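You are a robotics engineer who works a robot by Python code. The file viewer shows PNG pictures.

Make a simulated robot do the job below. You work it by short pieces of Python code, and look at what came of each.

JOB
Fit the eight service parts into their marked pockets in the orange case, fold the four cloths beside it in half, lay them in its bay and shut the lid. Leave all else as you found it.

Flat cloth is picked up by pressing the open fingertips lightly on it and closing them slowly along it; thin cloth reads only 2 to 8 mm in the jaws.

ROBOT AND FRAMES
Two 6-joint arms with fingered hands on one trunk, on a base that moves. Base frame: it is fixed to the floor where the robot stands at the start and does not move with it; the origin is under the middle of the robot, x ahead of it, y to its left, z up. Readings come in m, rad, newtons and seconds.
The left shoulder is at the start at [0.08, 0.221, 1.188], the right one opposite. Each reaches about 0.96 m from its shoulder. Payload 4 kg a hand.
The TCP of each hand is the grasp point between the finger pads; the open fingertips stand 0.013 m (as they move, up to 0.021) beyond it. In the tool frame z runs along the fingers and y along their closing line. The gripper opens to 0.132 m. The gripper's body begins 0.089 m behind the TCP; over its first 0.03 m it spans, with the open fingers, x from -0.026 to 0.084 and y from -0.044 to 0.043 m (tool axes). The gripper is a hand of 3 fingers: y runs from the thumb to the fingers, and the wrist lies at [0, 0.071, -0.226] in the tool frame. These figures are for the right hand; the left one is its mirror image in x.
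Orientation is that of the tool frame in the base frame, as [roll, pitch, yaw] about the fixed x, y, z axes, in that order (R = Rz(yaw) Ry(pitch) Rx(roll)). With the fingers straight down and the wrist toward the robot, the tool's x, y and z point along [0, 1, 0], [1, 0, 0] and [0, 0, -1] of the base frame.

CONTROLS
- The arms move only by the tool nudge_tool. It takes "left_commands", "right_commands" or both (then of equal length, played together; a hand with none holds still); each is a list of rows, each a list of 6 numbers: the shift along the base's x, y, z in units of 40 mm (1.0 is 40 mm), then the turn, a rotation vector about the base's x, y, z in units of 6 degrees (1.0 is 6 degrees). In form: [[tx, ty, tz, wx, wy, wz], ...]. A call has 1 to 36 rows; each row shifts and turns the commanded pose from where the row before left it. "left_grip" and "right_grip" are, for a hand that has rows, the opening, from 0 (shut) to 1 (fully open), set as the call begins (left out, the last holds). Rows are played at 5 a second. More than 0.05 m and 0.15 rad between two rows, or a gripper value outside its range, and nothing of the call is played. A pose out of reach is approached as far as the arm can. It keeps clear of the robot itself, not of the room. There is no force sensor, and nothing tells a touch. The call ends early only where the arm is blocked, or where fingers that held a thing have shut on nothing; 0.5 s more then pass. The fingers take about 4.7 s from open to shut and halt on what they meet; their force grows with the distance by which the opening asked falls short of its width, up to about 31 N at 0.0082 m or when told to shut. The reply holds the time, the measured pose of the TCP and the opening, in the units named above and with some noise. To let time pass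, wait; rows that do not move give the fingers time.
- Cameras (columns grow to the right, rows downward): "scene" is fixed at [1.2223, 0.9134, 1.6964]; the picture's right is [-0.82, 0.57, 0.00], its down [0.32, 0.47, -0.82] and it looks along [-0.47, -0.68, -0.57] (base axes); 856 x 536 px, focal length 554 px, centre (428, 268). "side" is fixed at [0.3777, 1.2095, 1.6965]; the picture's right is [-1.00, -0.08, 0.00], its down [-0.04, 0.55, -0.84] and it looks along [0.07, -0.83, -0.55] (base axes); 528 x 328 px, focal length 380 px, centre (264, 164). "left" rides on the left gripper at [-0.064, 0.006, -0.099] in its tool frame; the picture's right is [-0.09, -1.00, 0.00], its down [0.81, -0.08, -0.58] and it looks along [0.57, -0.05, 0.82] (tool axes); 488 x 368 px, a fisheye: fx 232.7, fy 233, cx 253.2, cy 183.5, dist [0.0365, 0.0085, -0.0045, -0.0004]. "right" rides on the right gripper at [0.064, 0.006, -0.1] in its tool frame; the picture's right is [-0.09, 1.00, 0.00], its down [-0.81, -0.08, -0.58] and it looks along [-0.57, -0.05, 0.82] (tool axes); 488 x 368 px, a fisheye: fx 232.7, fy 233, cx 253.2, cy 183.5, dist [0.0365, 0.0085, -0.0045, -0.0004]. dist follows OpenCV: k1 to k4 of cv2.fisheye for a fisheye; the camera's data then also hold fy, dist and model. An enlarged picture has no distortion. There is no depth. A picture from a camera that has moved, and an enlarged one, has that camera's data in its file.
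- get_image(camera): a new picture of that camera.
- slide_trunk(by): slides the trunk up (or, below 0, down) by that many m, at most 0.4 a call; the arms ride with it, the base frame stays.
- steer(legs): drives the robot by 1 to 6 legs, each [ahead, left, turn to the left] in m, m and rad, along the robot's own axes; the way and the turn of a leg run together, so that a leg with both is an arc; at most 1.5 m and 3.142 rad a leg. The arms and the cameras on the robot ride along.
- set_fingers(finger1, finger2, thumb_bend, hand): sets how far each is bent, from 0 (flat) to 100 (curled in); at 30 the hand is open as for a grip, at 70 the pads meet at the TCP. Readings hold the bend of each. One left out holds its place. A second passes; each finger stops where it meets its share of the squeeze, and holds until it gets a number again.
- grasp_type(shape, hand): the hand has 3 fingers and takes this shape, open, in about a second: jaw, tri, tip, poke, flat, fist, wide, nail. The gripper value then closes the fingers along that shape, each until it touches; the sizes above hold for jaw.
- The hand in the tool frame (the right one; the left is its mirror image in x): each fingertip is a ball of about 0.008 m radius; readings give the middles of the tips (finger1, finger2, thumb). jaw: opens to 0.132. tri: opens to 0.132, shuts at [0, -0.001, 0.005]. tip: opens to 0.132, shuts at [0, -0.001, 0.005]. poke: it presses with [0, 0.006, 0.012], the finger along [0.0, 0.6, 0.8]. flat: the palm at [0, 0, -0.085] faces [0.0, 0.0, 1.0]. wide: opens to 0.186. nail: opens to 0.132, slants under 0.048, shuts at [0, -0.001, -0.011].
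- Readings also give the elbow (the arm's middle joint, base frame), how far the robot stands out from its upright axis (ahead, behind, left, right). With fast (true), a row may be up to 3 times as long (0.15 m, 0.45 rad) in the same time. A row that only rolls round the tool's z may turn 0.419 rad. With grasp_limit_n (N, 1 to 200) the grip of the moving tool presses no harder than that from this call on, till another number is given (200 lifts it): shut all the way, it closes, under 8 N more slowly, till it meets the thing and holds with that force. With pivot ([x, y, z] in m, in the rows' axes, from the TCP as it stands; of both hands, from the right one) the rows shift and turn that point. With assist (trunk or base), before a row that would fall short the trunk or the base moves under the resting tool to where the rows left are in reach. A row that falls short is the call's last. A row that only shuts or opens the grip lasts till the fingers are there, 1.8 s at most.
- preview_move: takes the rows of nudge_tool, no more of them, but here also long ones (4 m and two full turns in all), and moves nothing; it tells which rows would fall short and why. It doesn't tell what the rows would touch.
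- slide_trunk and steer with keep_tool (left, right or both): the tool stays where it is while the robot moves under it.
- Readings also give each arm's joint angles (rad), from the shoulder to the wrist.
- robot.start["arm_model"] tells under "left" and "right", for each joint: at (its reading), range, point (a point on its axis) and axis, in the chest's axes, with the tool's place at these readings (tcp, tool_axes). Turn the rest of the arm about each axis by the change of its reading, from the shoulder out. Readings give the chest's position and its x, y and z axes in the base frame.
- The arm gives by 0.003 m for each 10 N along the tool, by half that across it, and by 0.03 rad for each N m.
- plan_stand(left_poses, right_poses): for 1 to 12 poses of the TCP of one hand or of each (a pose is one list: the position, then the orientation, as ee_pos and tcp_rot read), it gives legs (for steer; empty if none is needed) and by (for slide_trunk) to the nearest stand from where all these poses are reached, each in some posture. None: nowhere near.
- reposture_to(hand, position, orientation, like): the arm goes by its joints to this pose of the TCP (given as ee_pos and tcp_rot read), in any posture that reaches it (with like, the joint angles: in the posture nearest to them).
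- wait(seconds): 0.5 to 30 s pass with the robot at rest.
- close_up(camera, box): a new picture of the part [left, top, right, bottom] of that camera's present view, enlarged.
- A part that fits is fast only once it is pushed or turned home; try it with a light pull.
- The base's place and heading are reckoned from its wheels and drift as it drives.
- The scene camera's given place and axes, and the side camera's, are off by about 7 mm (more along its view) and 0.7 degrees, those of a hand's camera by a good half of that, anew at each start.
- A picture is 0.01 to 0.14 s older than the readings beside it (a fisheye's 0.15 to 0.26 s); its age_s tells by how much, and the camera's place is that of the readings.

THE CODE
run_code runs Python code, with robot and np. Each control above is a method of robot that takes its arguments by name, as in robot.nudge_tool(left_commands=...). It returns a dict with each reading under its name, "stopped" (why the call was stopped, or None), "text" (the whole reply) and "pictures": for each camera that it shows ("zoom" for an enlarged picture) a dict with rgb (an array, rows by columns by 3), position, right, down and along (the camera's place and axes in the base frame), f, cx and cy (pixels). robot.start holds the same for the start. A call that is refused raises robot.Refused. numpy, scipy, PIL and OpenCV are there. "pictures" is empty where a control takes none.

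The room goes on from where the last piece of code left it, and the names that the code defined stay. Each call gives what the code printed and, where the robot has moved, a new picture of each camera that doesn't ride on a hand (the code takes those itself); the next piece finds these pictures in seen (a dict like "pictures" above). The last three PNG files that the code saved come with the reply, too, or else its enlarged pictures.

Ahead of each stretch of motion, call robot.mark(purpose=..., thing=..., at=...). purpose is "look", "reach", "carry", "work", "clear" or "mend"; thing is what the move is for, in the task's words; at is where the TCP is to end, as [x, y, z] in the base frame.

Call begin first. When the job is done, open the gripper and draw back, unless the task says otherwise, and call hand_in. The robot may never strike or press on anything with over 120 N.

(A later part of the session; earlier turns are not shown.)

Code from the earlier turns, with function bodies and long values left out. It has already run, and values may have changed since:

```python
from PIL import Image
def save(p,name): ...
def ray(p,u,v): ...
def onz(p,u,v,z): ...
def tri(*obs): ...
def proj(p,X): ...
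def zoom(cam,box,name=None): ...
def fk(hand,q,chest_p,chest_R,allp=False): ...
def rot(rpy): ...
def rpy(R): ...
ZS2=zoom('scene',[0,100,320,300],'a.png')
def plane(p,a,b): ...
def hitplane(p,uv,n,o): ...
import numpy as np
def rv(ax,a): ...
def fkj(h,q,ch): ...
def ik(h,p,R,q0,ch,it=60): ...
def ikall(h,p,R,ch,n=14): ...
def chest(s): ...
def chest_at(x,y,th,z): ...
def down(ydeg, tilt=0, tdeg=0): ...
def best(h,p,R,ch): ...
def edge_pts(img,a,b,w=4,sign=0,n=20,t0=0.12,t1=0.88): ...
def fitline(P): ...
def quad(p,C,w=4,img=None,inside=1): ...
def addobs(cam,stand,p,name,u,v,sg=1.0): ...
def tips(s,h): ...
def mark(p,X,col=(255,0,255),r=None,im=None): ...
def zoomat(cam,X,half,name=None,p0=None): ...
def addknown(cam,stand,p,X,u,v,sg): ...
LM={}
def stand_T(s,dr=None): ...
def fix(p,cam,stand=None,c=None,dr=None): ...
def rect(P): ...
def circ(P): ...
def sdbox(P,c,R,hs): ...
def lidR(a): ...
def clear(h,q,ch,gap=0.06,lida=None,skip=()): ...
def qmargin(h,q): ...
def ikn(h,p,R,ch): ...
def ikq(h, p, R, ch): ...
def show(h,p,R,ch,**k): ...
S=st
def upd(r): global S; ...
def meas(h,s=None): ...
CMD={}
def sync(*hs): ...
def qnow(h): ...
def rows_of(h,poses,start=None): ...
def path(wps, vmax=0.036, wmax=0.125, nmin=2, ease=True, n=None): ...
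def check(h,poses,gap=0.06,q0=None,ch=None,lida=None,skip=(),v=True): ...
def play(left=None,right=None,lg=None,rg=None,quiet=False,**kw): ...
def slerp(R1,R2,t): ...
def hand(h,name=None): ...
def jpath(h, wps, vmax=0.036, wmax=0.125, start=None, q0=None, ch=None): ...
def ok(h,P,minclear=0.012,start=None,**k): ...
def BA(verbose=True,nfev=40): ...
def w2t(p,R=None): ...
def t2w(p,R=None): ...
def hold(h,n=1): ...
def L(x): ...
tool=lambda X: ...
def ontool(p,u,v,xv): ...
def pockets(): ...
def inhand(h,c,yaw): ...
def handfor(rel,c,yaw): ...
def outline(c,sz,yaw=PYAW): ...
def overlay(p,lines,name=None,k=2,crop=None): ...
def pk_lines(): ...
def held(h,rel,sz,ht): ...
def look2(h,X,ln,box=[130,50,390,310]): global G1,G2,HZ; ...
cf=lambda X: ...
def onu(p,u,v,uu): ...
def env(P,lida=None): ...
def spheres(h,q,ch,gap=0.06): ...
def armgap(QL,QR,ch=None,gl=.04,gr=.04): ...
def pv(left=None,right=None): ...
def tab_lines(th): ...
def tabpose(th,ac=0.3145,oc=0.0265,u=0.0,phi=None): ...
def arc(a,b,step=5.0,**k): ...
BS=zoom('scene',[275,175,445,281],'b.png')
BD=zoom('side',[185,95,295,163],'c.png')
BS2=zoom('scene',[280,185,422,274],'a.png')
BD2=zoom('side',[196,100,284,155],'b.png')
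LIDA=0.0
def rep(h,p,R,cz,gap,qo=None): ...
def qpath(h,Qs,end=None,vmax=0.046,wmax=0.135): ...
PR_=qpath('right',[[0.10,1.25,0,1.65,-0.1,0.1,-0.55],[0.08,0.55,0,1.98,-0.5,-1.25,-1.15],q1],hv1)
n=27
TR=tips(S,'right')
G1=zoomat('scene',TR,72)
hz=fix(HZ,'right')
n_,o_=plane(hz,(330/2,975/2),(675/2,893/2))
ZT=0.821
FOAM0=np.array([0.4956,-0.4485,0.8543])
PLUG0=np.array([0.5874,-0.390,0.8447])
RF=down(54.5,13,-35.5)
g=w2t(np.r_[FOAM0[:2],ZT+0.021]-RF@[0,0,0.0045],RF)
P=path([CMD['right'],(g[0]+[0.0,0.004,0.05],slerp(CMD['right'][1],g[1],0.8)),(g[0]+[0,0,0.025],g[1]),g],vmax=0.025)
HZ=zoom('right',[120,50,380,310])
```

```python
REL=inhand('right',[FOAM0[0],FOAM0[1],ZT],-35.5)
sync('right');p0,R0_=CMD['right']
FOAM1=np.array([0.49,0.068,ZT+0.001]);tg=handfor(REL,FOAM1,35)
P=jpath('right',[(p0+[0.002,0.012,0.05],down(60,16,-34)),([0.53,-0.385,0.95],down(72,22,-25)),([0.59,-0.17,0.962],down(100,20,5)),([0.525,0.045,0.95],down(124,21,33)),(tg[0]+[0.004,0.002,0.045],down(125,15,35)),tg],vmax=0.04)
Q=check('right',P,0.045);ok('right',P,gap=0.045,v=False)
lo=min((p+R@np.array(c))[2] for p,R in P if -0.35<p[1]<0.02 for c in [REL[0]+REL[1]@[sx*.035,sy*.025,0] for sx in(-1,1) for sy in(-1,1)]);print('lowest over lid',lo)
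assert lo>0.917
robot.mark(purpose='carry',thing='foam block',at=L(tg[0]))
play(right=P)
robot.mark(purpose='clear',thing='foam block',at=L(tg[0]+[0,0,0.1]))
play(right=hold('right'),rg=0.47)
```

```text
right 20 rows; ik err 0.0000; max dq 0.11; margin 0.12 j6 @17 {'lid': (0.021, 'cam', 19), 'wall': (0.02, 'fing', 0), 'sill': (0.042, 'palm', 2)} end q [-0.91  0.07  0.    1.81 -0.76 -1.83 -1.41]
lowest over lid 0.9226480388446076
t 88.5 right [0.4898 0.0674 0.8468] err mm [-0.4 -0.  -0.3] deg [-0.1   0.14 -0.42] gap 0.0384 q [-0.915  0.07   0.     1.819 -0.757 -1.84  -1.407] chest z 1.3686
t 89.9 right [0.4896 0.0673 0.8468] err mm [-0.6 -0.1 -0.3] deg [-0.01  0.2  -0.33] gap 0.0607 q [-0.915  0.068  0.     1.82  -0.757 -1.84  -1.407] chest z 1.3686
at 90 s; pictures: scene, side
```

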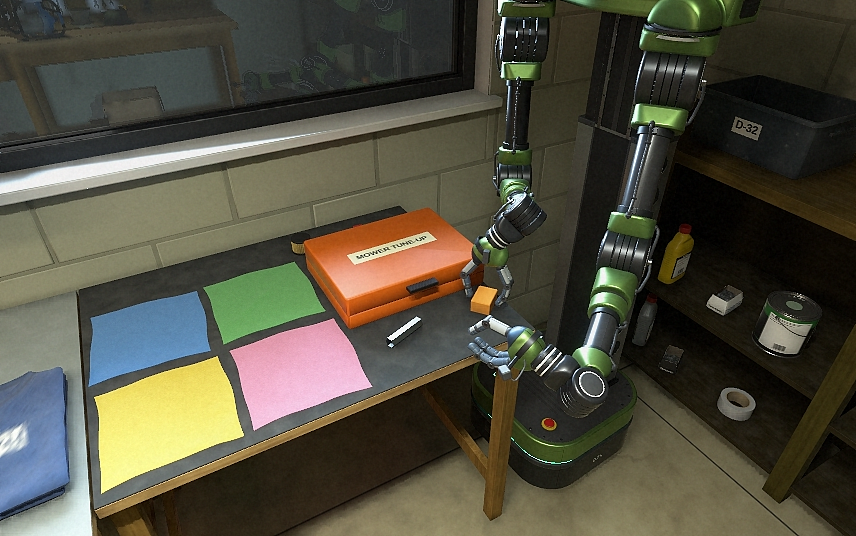

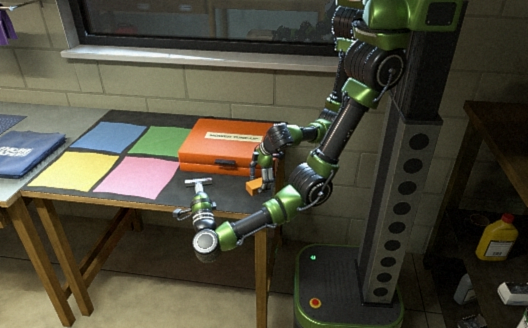

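```python
print(S['text'])
G1=zoom('scene',[430,260,600,400],'a.png')
```

```text
t: 89.9
left_ee_pos: [0.6652, 0.249, 0.9299]
left_tcp_rot: [-1.868, 0.006, -2.839]
left_finger_gap: 0.015
left_shape: jaw
left_bend: [66.0, 66.0, 65.0]
left_fingertips: [[-0.012, 0.0148, 0.0042], [0.012, 0.0153, 0.0051], [0.0002, -0.0161, 0.004]]
left_joint angles: [0.534, 0.368, 0.0, 1.011, 1.936, -1.857, 1.471]
left_elbow: [0.31, 0.307, 1.032]
right_ee_pos: [0.4896, 0.0673, 0.8468]
right_tcp_rot: [3.138, 0.222, -2.539]
right_finger_gap: 0.0607
right_shape: jaw
right_bend: [52.0, 52.0, 51.0]
right_fingertips: [[0.0118, 0.0377, 0.0051], [-0.012, 0.0393, 0.0052], [0.0002, -0.0389, 0.0037]]
right_joint angles: [-0.915, 0.068, 0.0, 1.82, -0.757, -1.84, -1.407]
right_elbow: [0.201, -0.171, 0.997]
right joints allow a turn about the tool's z of: [0.175, -1.571]
trunk travel left (down, up): [-0.621, 0.219]
robot x, y, heading: [0.0839, 0.0004, 0.0]
stands out: [0.63, 0.29, 0.54, 0.32]
chest position: [0.0852, 0.0013, 1.3686]
chest axes: [[1.0, -0.0021, -0.002], [0.0021, 1.0, -0.0012], [0.002, 0.0012, 1.0]]
at 90 s; pictures: a.png
```

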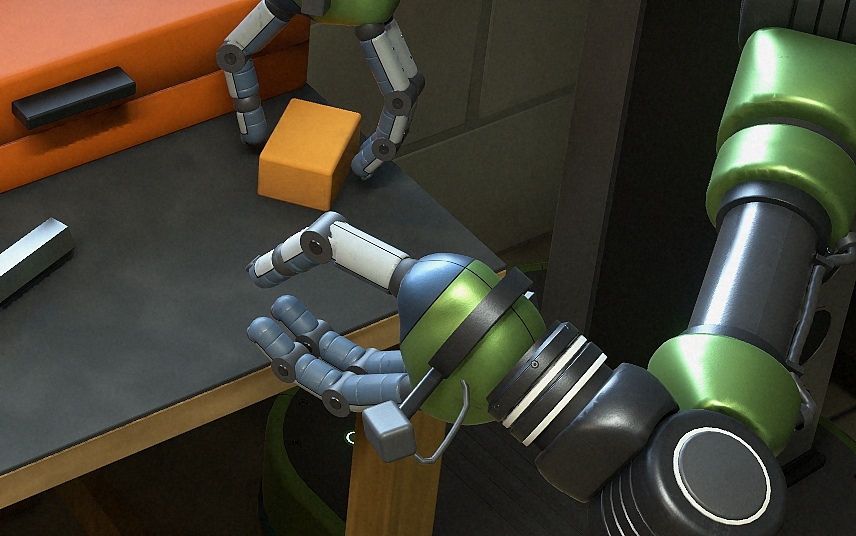

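```python
sync('right');p0,R0_=CMD['right']
g=w2t(PLUG0+[0,0,-0.0045],down(149))
P=jpath('right',[(p0+[0.002,0.001,0.04],down(127,14,35)),([0.535,0.01,0.935],down(140,14,30)),([0.59,-0.18,0.945],down(148,5,5)),([0.59,-0.365,0.935],down(148)),(g[0]+[0,0,0.045],g[1]),g],vmax=0.04)
ok('right',P,gap=0.06,minclear=0.008)
robot.mark(purpose='reach',thing='second plug box behind the case',at=L(g[0]))
play(right=P)
play(right=hold('right'),rg=0,grasp_limit_n=10);print(S['right_fingertips'])
HZ=zoom('right',[120,50,380,310]);overlay(fix(HZ,'right'),[(outline(PLUG0,(.0845,.0275),81),(0,255,255))],'a.png')
```

```text
right 18 rows; ik err 0.0000; max dq 0.16; margin 0.04 j7 @15 {'lid': (0.012, 'tip', 4), 'wall': (0.053, 'cam', 15), 'sill': (0.044, 'cam', 14)} end q [ 0.35  0.04  0.    1.85 -0.13 -1.2  -2.95]
t 94.0 right [ 0.5869 -0.392   0.8402] err mm [-0. -1. -0.] deg [ 0.29 -0.07  0.05] gap 0.061 q [ 0.356  0.031  0.     1.861 -0.122 -1.204 -2.951] chest z 1.3686
t 96.9 right [ 0.5869 -0.392   0.8403] err mm [-0.  -1.   0.1] deg [ 0.23 -0.17  0.05] gap 0.0288 q [ 0.356  0.031  0.     1.861 -0.122 -1.203 -2.951] chest z 1.3685
[[0.0109, 0.0149, 0.0048], [-0.0119, 0.0226, 0.0049], [0.0003, -0.025, 0.0027]]
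at 97 s; pictures: scene, side, a.png
```

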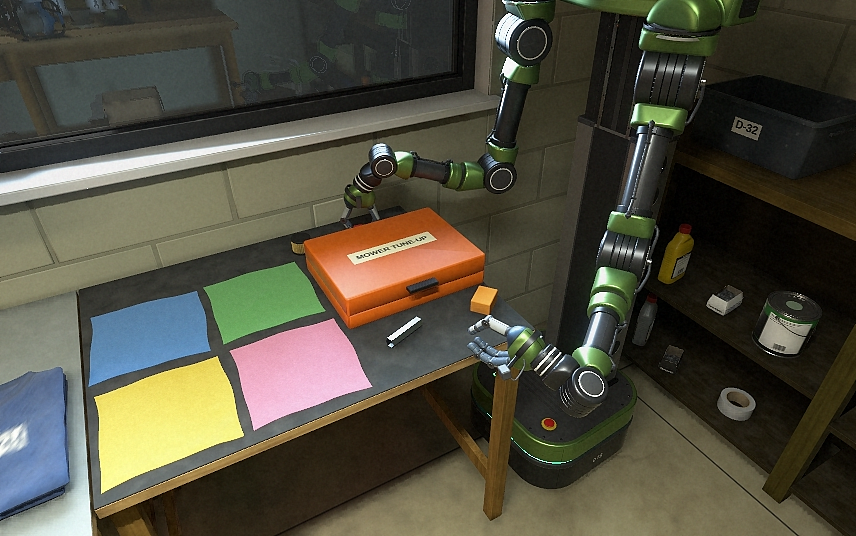

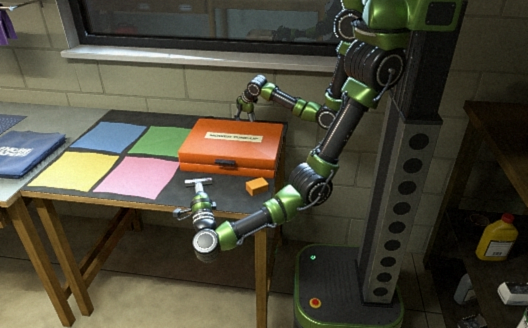

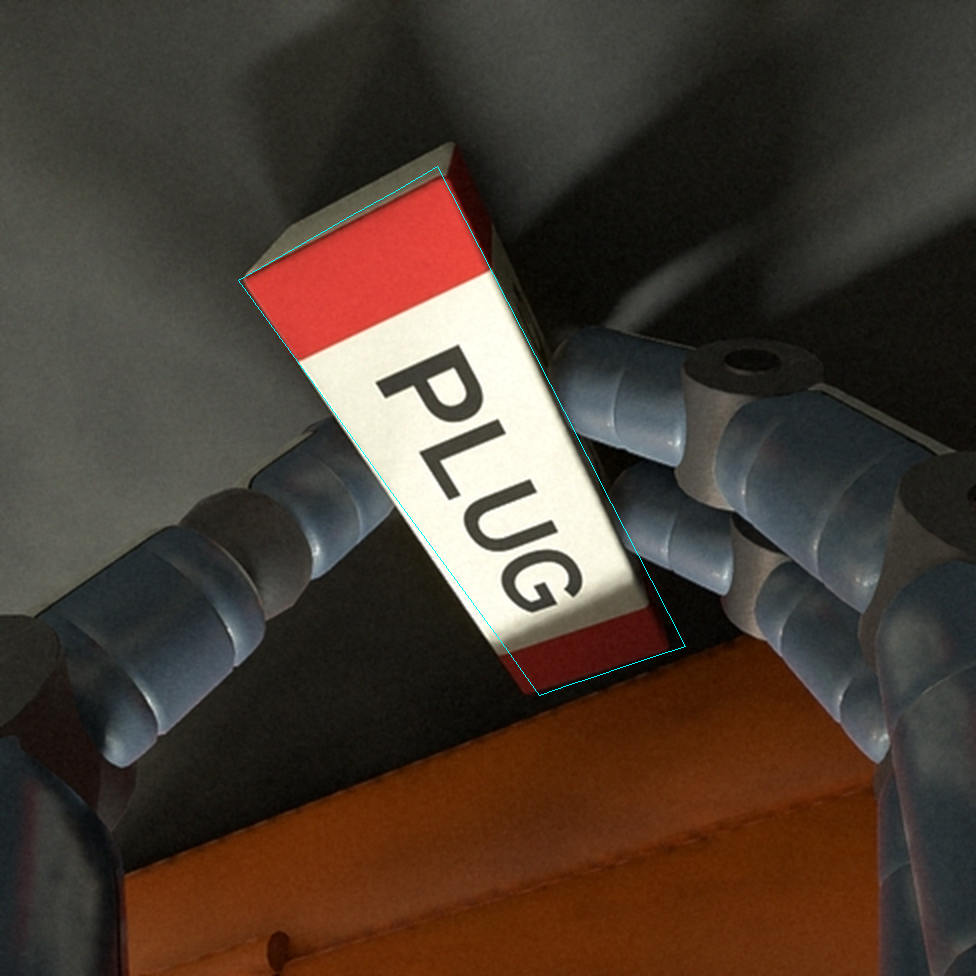

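```python
REL=inhand('right',[PLUG0[0],PLUG0[1],ZT],79.5)
sync('right');p0,R0_=CMD['right']
PLUG1=np.array([0.574,0.138,ZT+0.0008]);tg=handfor(REL,PLUG1,52)
P=jpath('right',[(p0+[0,-0.002,0.05],down(148)),([0.588,-0.385,0.935],down(146,3,0)),([0.61,-0.31,0.955],down(142,6,0)),([0.635,-0.1,0.955],down(135,12,20)),([0.605,0.08,0.935],down(126,14,38)),(tg[0]+[0.003,0.0,0.035],down(121.5,4,40)),tg],vmax=0.04)
Q=check('right',P,0.03);ok('right',P,gap=0.03,v=False);print(armgap([qnow('left')],Q))
lo=min((p+R@c)[2] for p,R in P for c in [REL[0]+REL[1]@[sx*.043,sy*.014,0] for sx in(-1,0,1) for sy in(-1,1)] if -0.327<(p+R@c)[1]<0.012);print('lowest over lid',lo)
assert lo>0.917
robot.mark(purpose='carry',thing='second plug box',at=L(tg[0]))
play(right=P)
robot.mark(purpose='clear',thing='second plug box',at=L(tg[0]+[0,0,0.1]))
play(right=hold('right'),rg=0.42)
```

```text
right 20 rows; ik err 0.0000; max dq 0.17; margin 0.05 j7 @0 {'lid': (0.026, 'tip', 11), 'wall': (0.051, 'cam', 0), 'sill': (0.036, 'cam', 2)} end q [-0.84  0.51  0.    1.19 -0.7  -1.85 -1.43]
(0.082, 'tip', 'palm', 19)
lowest over lid 0.9180133465387452
t 101.5 right [0.575  0.1374 0.8401] err mm [ 0.4  1.2 -1. ] deg [ 0.01  0.07 -0.17] gap 0.0283 q [-0.843  0.508  0.     1.196 -0.698 -1.857 -1.424] chest z 1.3686
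t 102.7 right [0.5751 0.1374 0.8401] err mm [ 0.5  1.2 -1. ] deg [ 0.04  0.02 -0.17] gap 0.0552 q [-0.843  0.508  0.     1.197 -0.698 -1.857 -1.424] chest z 1.3686
at 103 s; pictures: scene, side
```

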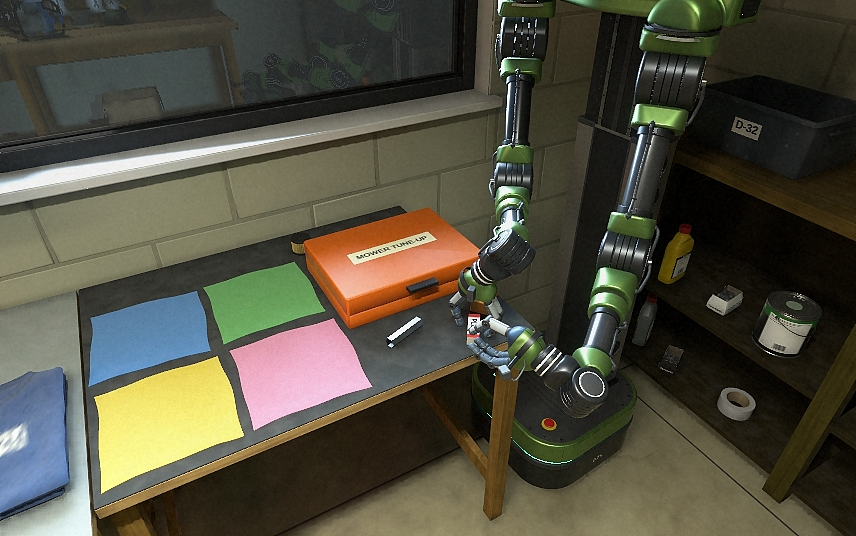

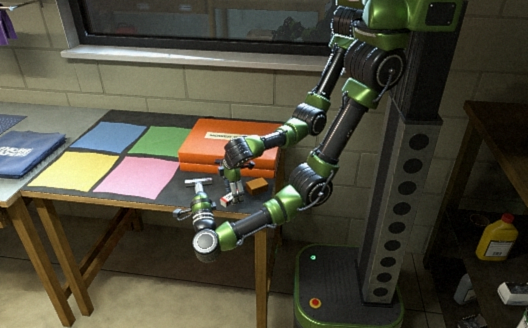

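```python
bs2=fix(BS2,'scene')
for z in (0.863,0.865,0.867): print(z,circ([onz(bs2,*c,z) for c in [(64,318),(124,286),(184,314),(124,346)]]))
print(circ([onz(bs2,*c,ZT) for c in [(77,400),(88,414),(108,422),(130,425),(150,422)]]),onz(fix(BD2,'side'),84,94,0.865),onz(fix(BD2,'side'),51,106,0.865),onz(fix(BD2,'side'),118,108,0.865))
FILT0=np.array([0.7655,-0.428,0.865])
sync();p0,R0_=CMD['right']
g=w2t(FILT0+[0,0,-0.0075]-0.001*np.array([-.57,.82,0]),down(125))
P=jpath('right',[(p0+[0.002,0.0,0.04],down(122,5,40)),([0.63,0.04,0.935],down(124,13,35)),([0.71,-0.17,0.948],down(125,6,5)),([0.76,-0.39,0.94],down(125)),(g[0]+[0,0,0.045],g[1]),g],vmax=0.04)
Q=check('right',P,0.076)
p0,R0_=CMD['left'];pre=tabpose(0,ac=0.35,oc=0.0255)
PL_=[CMD['left']]*7+path([CMD['left'],(pre[0]+[0.015,0.08,0.022],rv([0,0,1],0.15)@pre[1]),pre],vmax=0.03)
QL=check('left',PL_,0.014,skip=('low',));print(armgap(QL,Q));pv(PL_,P)
robot.mark(purpose='reach',thing='filter behind the case',at=L(g[0]))
play(left=PL_,right=P[:-4]+[P[-5]]*0 if False else P,rg=0.59)
play(right=hold('right'),rg=0,grasp_limit_n=10);print(S['right_fingertips'])
HZ=zoom('right',[120,50,380,310]);overlay(fix(HZ,'right'),[(outline(FILT0,.056),(0,255,255)),(outline(np.r_[FILT0[:2],ZT],.056),(255,0,255))],'a.png')
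HL=zoom('left',[130,50,390,310]);overlay(fix(HL,'left'),tab_lines(0),'b.png')
G1=zoomat('scene',[FILT0],72);overlay(fix(G1,'scene'),[(outline(FILT0,.056),(0,255,255)),(outline(np.r_[FILT0[:2],ZT],.056),(255,0,255))],'c.png',3,(260,130,600,400))
```

```text
0.863 (array([ 0.7648, -0.4313]), np.float64(0.056386196012112796), np.float64(0.00021782295083472706))
0.865 (array([ 0.7659, -0.4281]), np.float64(0.056250771110888026), np.float64(0.00021729979705441691))
0.867 (array([ 0.7669, -0.4249]), np.float64(0.05611534620962668), np.float64(0.00021677664327417873))
(array([ 0.7632, -0.4294]), np.float64(0.060047877954618266), np.float64(0.00034608146066111395)) [ 0.7714 -0.4549  0.865 ] [ 0.794 -0.431  0.865] [ 0.7388 -0.4316  0.865 ]
right 20 rows; ik err 0.0000; max dq 0.19; margin 0.13 j6 @1 {'lid': (0.013, 'tip', 7), 'wall': (0.051, 'cam', 18), 'sill': (0.041, 'cam', 17)} end q [ 0.26  0.59  0.    1.11 -0.47 -1.17 -2.37]
left 17 rows; ik err 0.0001; max dq 0.05; margin 0.15 j6 @0 {'table': (0.025, 'fing', 16), 'case': (0.052, 'tip', 16), 'lid': (0.041, 'tip', 16)} end q [ 0.1   0.37  0.    0.88  1.91 -1.85  1.33]
(0.088, 'tip', 'palm', 0)
t 108.1 left [0.626  0.0322 0.8893] err mm [ 0.  -0.9 -0.5] deg [-0.06  0.41  0.21] gap 0.015 q [ 0.103  0.356  0.     0.901  1.915 -1.845  1.344] chest z 1.3686
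t 108.1 right [ 0.765  -0.4309  0.8584] err mm [-0.5 -0.5  0.9] deg [0.07 0.05 0.27] gap 0.0759 q [ 0.262  0.574  0.     1.141 -0.459 -1.182 -2.389] chest z 1.3686
t 109.9 right [ 0.7653 -0.4311  0.8584] err mm [-0.2 -0.7  0.9] deg [0.07 0.05 0.27] gap 0.0497 q [ 0.262  0.576  0.     1.14  -0.459 -1.182 -2.388] chest z 1.3685
[[0.0127, 0.032, 0.0053], [-0.0125, 0.0342, 0.0044], [0.001, -0.0327, 0.004]]
at 110 s; pictures: scene, side, a.png, b.png, c.png
```

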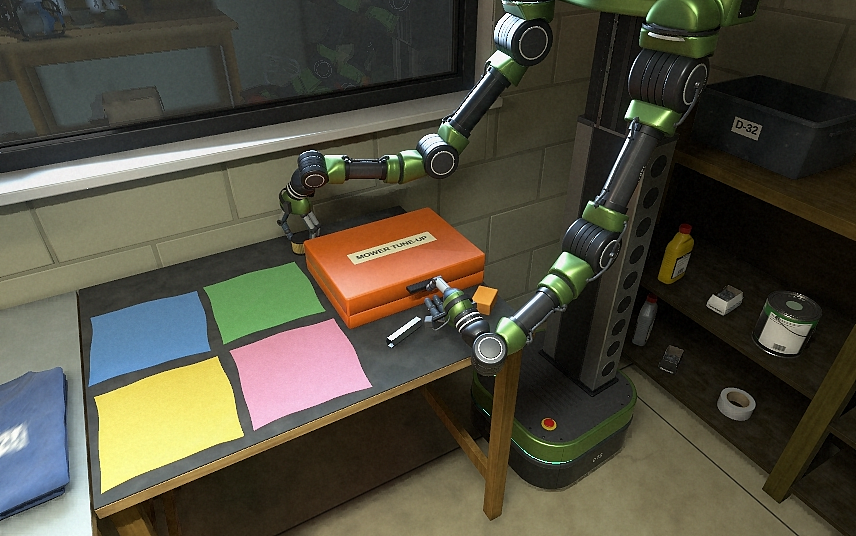

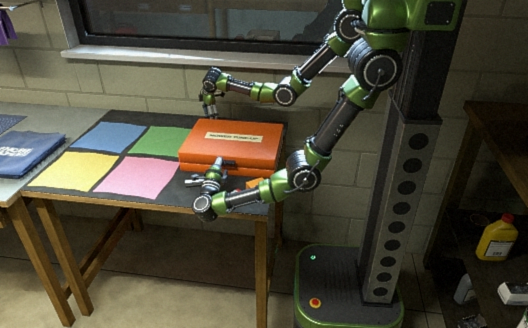

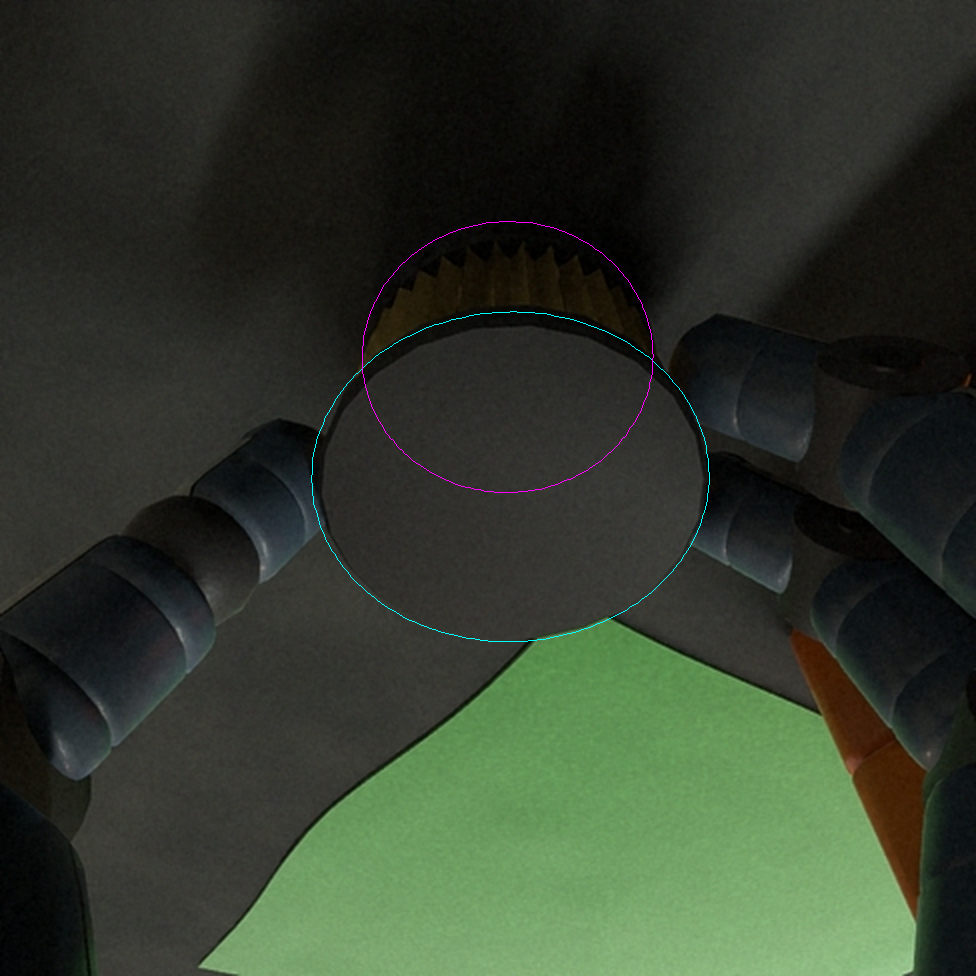

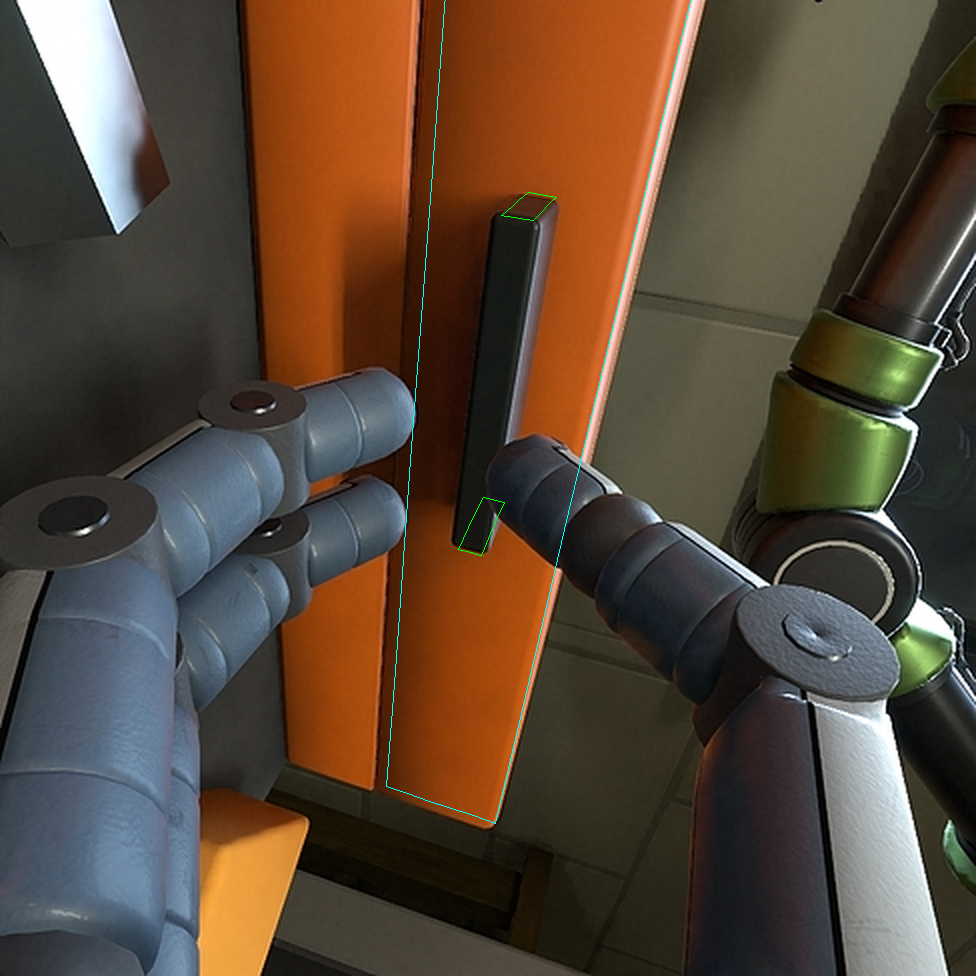

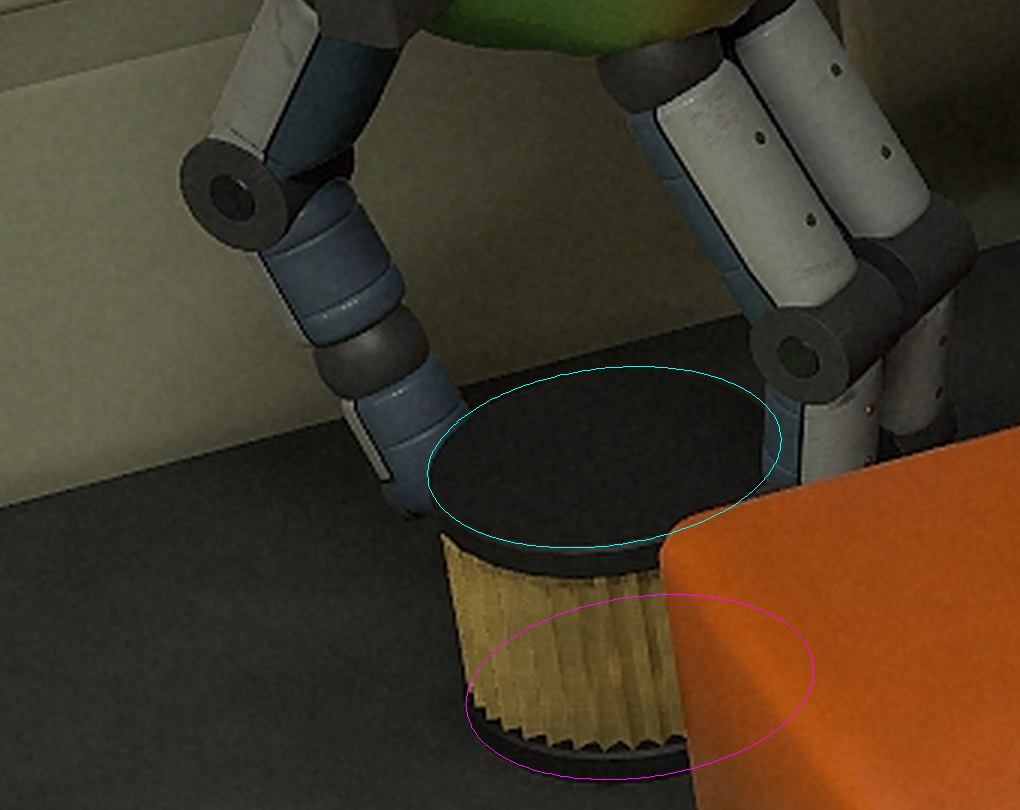

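```python
RELF=inhand('right',[FILT0[0],FILT0[1],ZT],0)
sync();p0,R0_=CMD['right']
park=w2t([0.32,-0.305,0.845],down(100))
P=jpath('right',[(p0+[-0.004,0.002,0.03],R0_),([0.62,-0.415,0.895],down(122)),([0.44,-0.40,0.89],down(112)),([0.345,-0.36,0.875],down(103)),park],vmax=0.04)
Q=check('right',P,0.056,skip=('low',));print(np.round([p for p,R in P],3))
for a in (0,30,60,80,101): print(a,min(clear('right',Q[-1],chest(S),0.056,a).values()))
PL_=path([CMD['left'],tabpose(0,ac=0.3135,oc=0.0250)],vmax=0.012);PL_=[CMD['left']]*(len(P)-len(PL_))+PL_
QL=check('left',PL_,0.014);print(armgap(QL,Q));pv(PL_,P)
G1=zoom('scene',[400,260,540,380],'a.png')
```

```text
right 16 rows; ik err 0.0000; max dq 0.16; margin 0.14 j4 @13 {'table': (0.045, 'tip', 0), 'case': (0.038, 'tip', 11), 'lid': (0.025, 'fing', 11), 'wall': (0.046, 'fing', 8), 'sill': (0.033, 'cam', 2)} end q [ 0.09 -0.65  0.    2.4  -0.67 -1.54 -1.89]
[[ 0.762 -0.429  0.879]
 [ 0.753 -0.429  0.914]
 [ 0.716 -0.426  0.915]
 [ 0.679 -0.422  0.906]
 [ 0.643 -0.418  0.898]
 [ 0.605 -0.414  0.895]
 [ 0.568 -0.415  0.895]
 [ 0.53  -0.416  0.895]
 [ 0.492 -0.414  0.894]
 [ 0.456 -0.406  0.892]
 [ 0.421 -0.392  0.887]
 [ 0.386 -0.378  0.883]
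 [ 0.352 -0.363  0.878]
 [ 0.326 -0.341  0.862]
 [ 0.318 -0.317  0.851]
 [ 0.32  -0.305  0.845]]
0 (np.float64(0.05321465203841946), 'palm')
30 (np.float64(0.048288486763007676), 'palm')
60 (np.float64(0.03969897008339206), 'palm')
80 (np.float64(0.0394190412869818), 'palm')
101 (np.float64(0.0402997978733661), 'palm')
left 16 rows; ik err 0.0001; max dq 0.02; margin 0.16 j6 @0 {'table': (0.013, 'wrist', 15), 'lid': (0.005, 'tip', 15)} end q [ 0.03  0.35  0.    0.9   1.93 -1.78  1.32]
(0.329, 'tip', 'fore', 0)
Traceback (most recent call last):
  File "code65", line 8, in <module>
    QL=check('left',PL_,0.014);print(armgap(QL,Q));pv(PL_,P)
                                                   ~~^^^^^^^
  File "code48", line 5, in pv
    t=robot.preview_move(**a)['text'];assert 'every row is in reach' in t,t
                                             ^^^^^^^^^^^^^^^^^^^^^^^^^^^^
AssertionError: right hand would fall short: row 13, 14, 15, 16 (row 13: the arm would meet the robot's body; short by 0.034 m and 0.07 rad; another posture of the arm reaches the last pose; with assist the robot looks for a place from which the rows are in reach)
left fingertips at the last pose, as now bent (base frame): [[0.635, -0.005, 0.874], [0.611, -0.003, 0.874], [0.622, -0.012, 0.904]]
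right fingertips at the last pose, as now bent (base frame): [[0.302, -0.274, 0.84], [0.326, -0.269, 0.84], [0.325, -0.337, 0.841]]
at 110 s; pictures: scene, side
```

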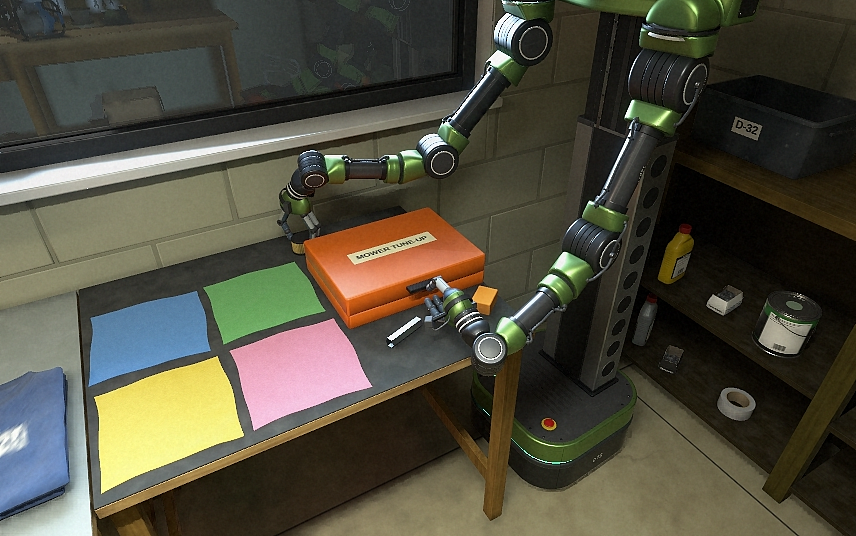

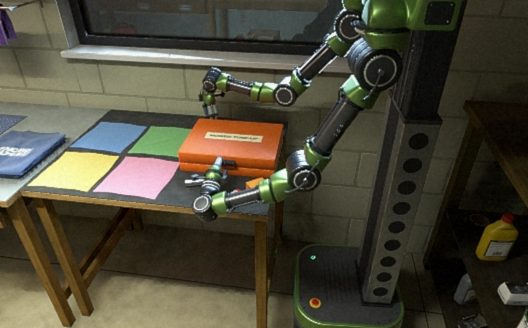

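```python
park=w2t([0.325,-0.36,0.86],down(100,14,-90))
P=jpath('right',[(p0+[-0.004,0.002,0.03],R0_),([0.62,-0.42,0.90],down(120,9,-90)),([0.44,-0.41,0.905],down(108,22,-90)),([0.36,-0.39,0.89],down(102,21,-90)),park],vmax=0.04)
Q=check('right',P,0.056,skip=('low',));print(np.round(Q[-5:],2))
for a in (0,30,60,80,101): print(a,min(clear('right',Q[-1],chest(S),0.056,a).values()))
ring=RELF[0]+outline([0,0,0],.056)@RELF[1].T
print('filter clearance',min(min(d.min() for d in env(t2w(p)+np.vstack([ring,ring+RELF[1][:,2]*.044])@R.T).values()) for p,R in P[1:]))
PL_=path([CMD['left'],tabpose(0,ac=0.3135,oc=0.0250)],vmax=0.012);PL_=[CMD['left']]*(len(P)-len(PL_))+PL_
pv(PL_,P)
robot.mark(purpose='carry',thing='filter',at=L(park[0]))
play(left=PL_+PL_[-1:],right=P)
HL=zoom('left',[130,50,390,310]);overlay(fix(HL,'left'),tab_lines(0),'b.png')
```

```text
right 15 rows; ik err 0.0000; max dq 0.17; margin 0.20 j4 @14 {'table': (0.045, 'tip', 0), 'case': (0.048, 'fing', 11), 'lid': (0.025, 'fing', 10), 'wall': (0.051, 'cam', 0), 'sill': (0.035, 'cam', 1)} end q [ 0.11 -0.64  0.    2.37 -0.91 -1.47 -1.9 ]
[[ 0.15 -0.36  0.    2.28 -0.98 -1.44 -2.18]
 [ 0.13 -0.47  0.    2.34 -1.   -1.46 -2.08]
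 [ 0.12 -0.56  0.    2.36 -0.99 -1.47 -1.98]
 [ 0.11 -0.62  0.    2.37 -0.94 -1.47 -1.92]
 [ 0.11 -0.64  0.    2.37 -0.91 -1.47 -1.9 ]]
0 (np.float64(0.059979830021056654), 'palm')
30 (np.float64(0.054859017073291355), 'palm')
60 (np.float64(0.03752639987668893), 'wrist')
80 (np.float64(0.03262191027591582), 'palm')
101 (np.float64(0.03249690298806222), 'palm')
filter clearance 0.034078275417095696
t 114.4 left [ 0.6229 -0.0023  0.8896] err mm [-0.3  1.   0.3] deg [-0.05 -0.28  0.21] gap 0.0136 q [ 0.03   0.344  0.     0.92   1.929 -1.782  1.318] chest z 1.3685
t 114.4 right [ 0.3247 -0.3603  0.8597] err mm [ 0.1 -0.1 -0.3] deg [-0.33 -0.06  0.08] gap 0.0492 q [ 0.103 -0.641  0.     2.368 -0.913 -1.47  -1.894] chest z 1.3685
at 114 s; pictures: scene, side, b.png
```

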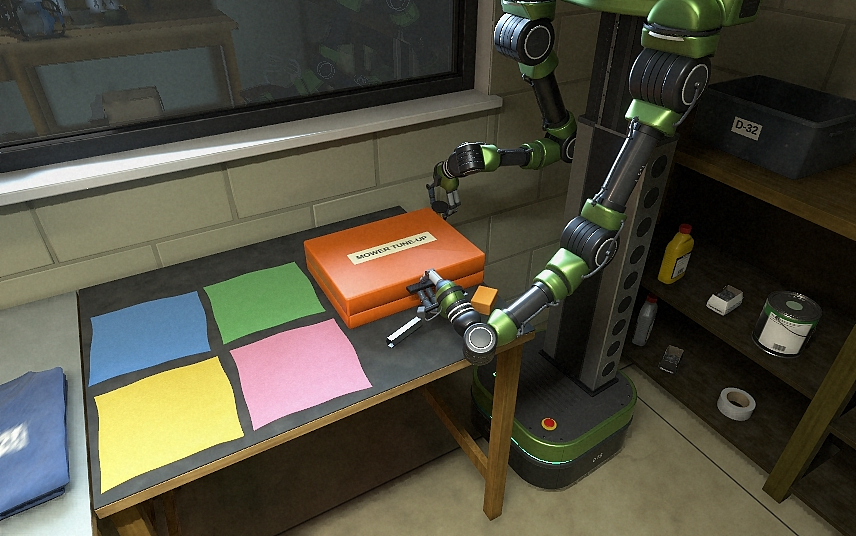

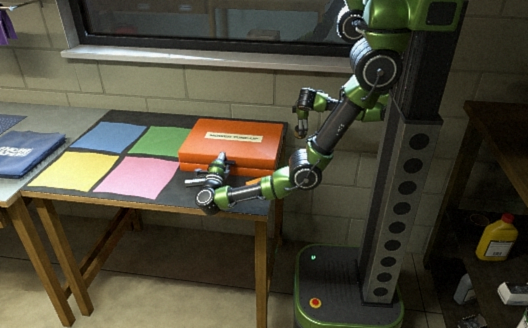

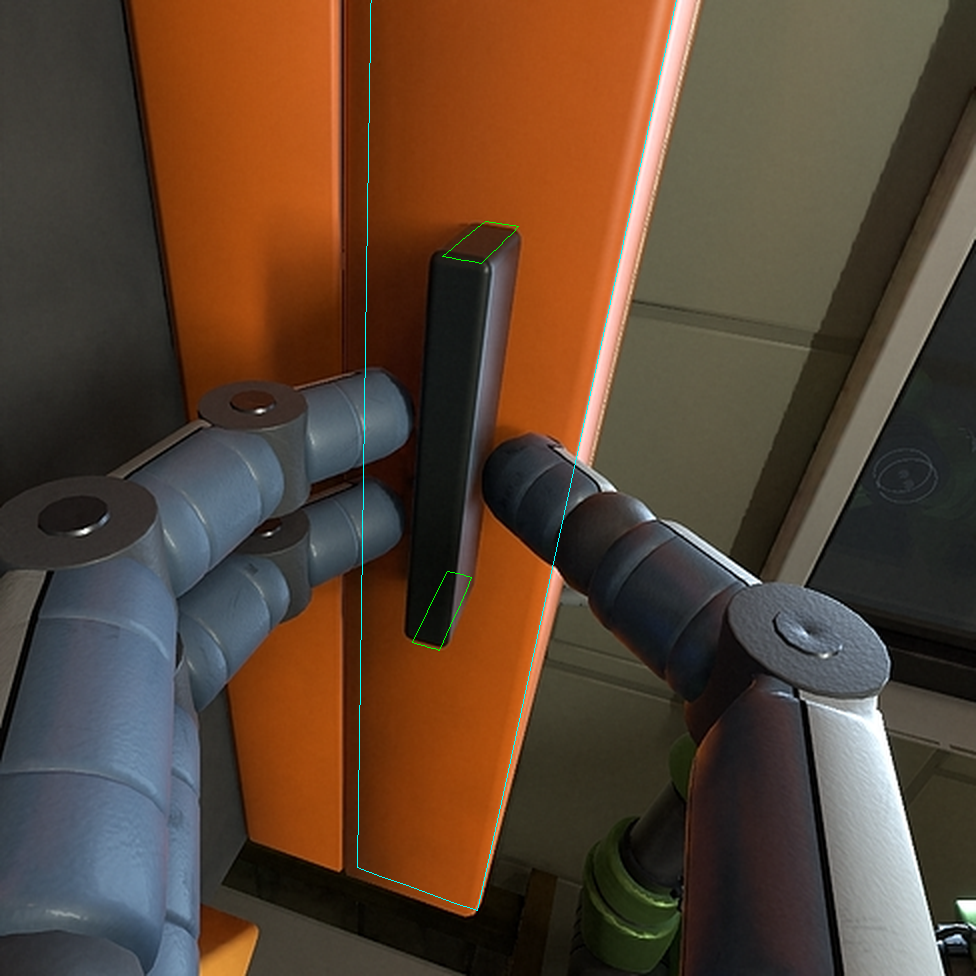

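```python
sync('left');TH,A=arc(0,LIDA if LIDA else 100.8,step=5,oc=0.025,ac=0.3138)
Q=check('left',A,0.014,lida=TH);print(armgap(Q,[qnow('right')]));pv(A)
robot.mark(purpose='work',thing='lid',at=L(A[-1][0]))
play(left=A[:3]);print(TH[2])
HL=zoom('left',[130,50,390,310]);overlay(fix(HL,'left'),tab_lines(TH[2]),'b.png')
G1=zoom('scene',[290,200,510,340],'a.png')
```

```text
left 23 rows; ik err 0.0001; max dq 0.18; margin 0.24 j6 @0 {'table': (0.024, 'wrist', 0), 'lid': (0.005, 'tip', 22)} end q [-0.89  1.25  0.    0.74  0.5  -1.41  2.45]
(0.144, 'elbow', 'wrist', 19)
t 115.5 left [ 0.6223 -0.0111  0.9416] err mm [-0.2  0.6 -0.2] deg [ 0.05  0.23 -0.25] gap 0.014 q [ 0.007  0.269  0.     1.271  1.854 -1.662  1.567] chest z 1.3685
9.6
at 116 s; pictures: scene, side, b.png, a.png
```

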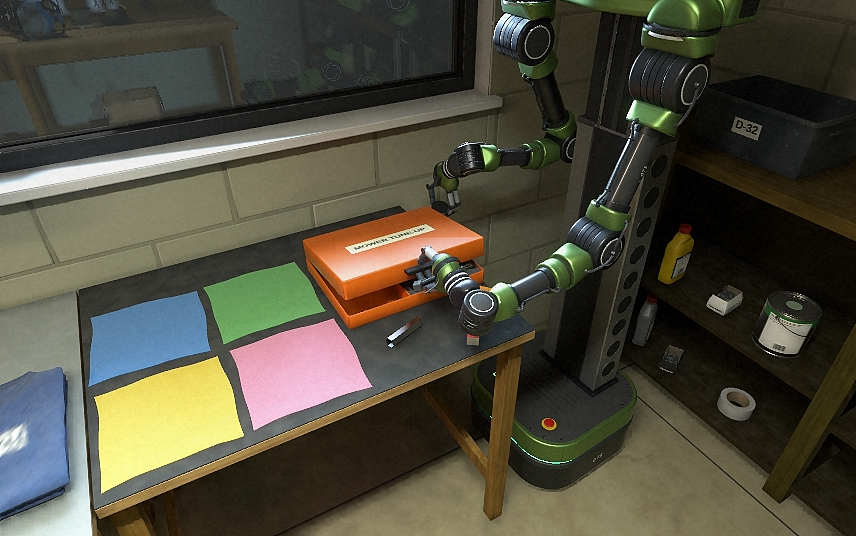

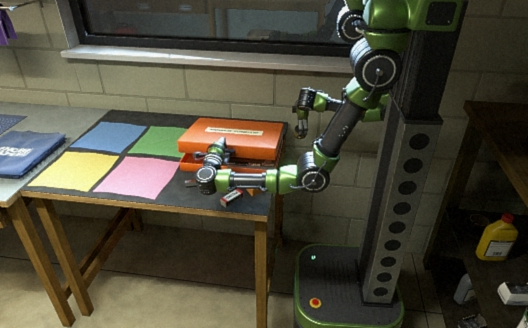

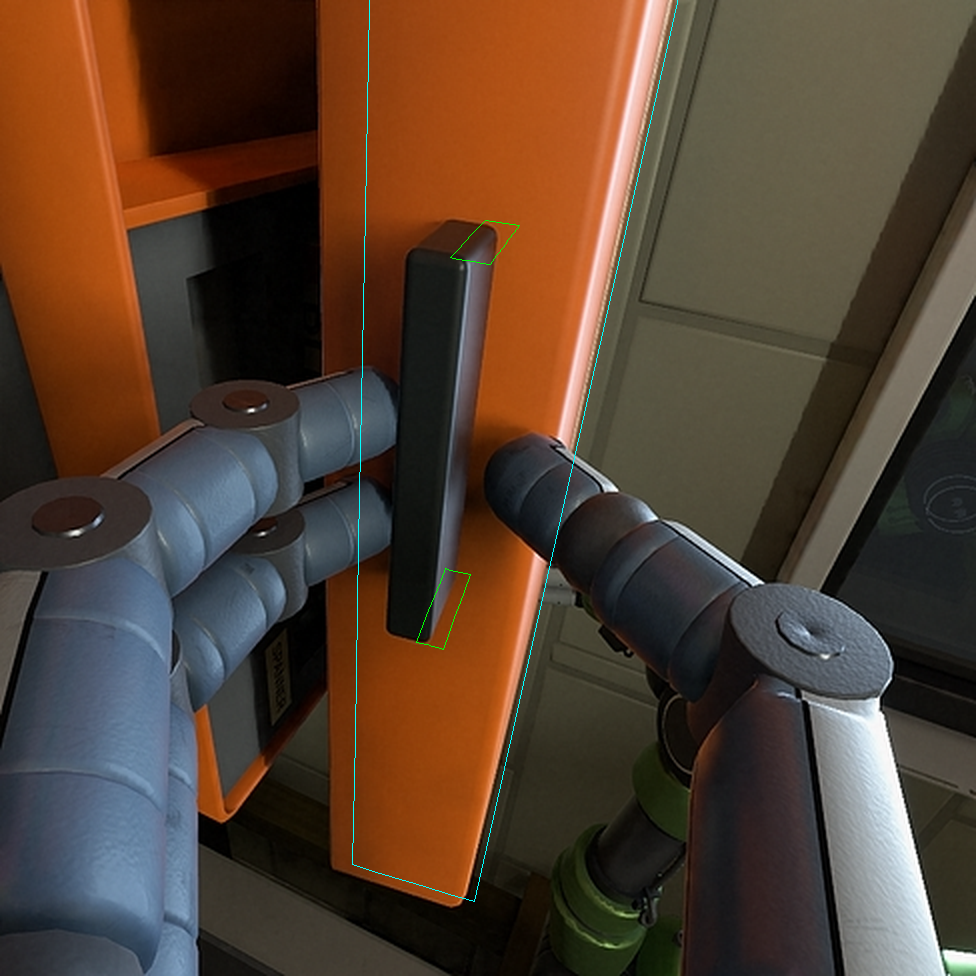

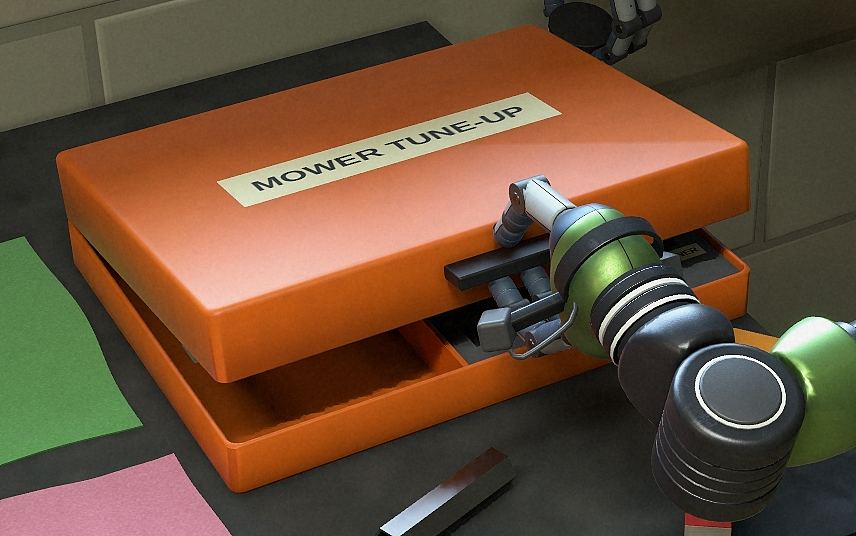

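```python
pv(A[3:])
play(left=A[3:]+A[-1:]);LIDA=100.8
HL=zoom('left',[130,50,390,310]);overlay(fix(HL,'left'),tab_lines(LIDA),'b.png')
G1=zoom('scene',[352,218,492,306]);overlay(fix(G1,'scene'),pk_lines(),'a.png',1)
FS=zoom('scene',[400,270,542,359],'c.png');FD=zoom('side',[176,160,280,215])
```

```text
t 121.0 left [ 0.5917 -0.4039  1.1708] err mm [-0.5 -0.9 -0.3] deg [-0.09  0.12 -0.31] gap 0.015 q [-0.89   1.236  0.     0.778  0.499 -1.433  2.461] chest z 1.3686
at 121 s; pictures: scene, side, b.png, a.png, c.png
```

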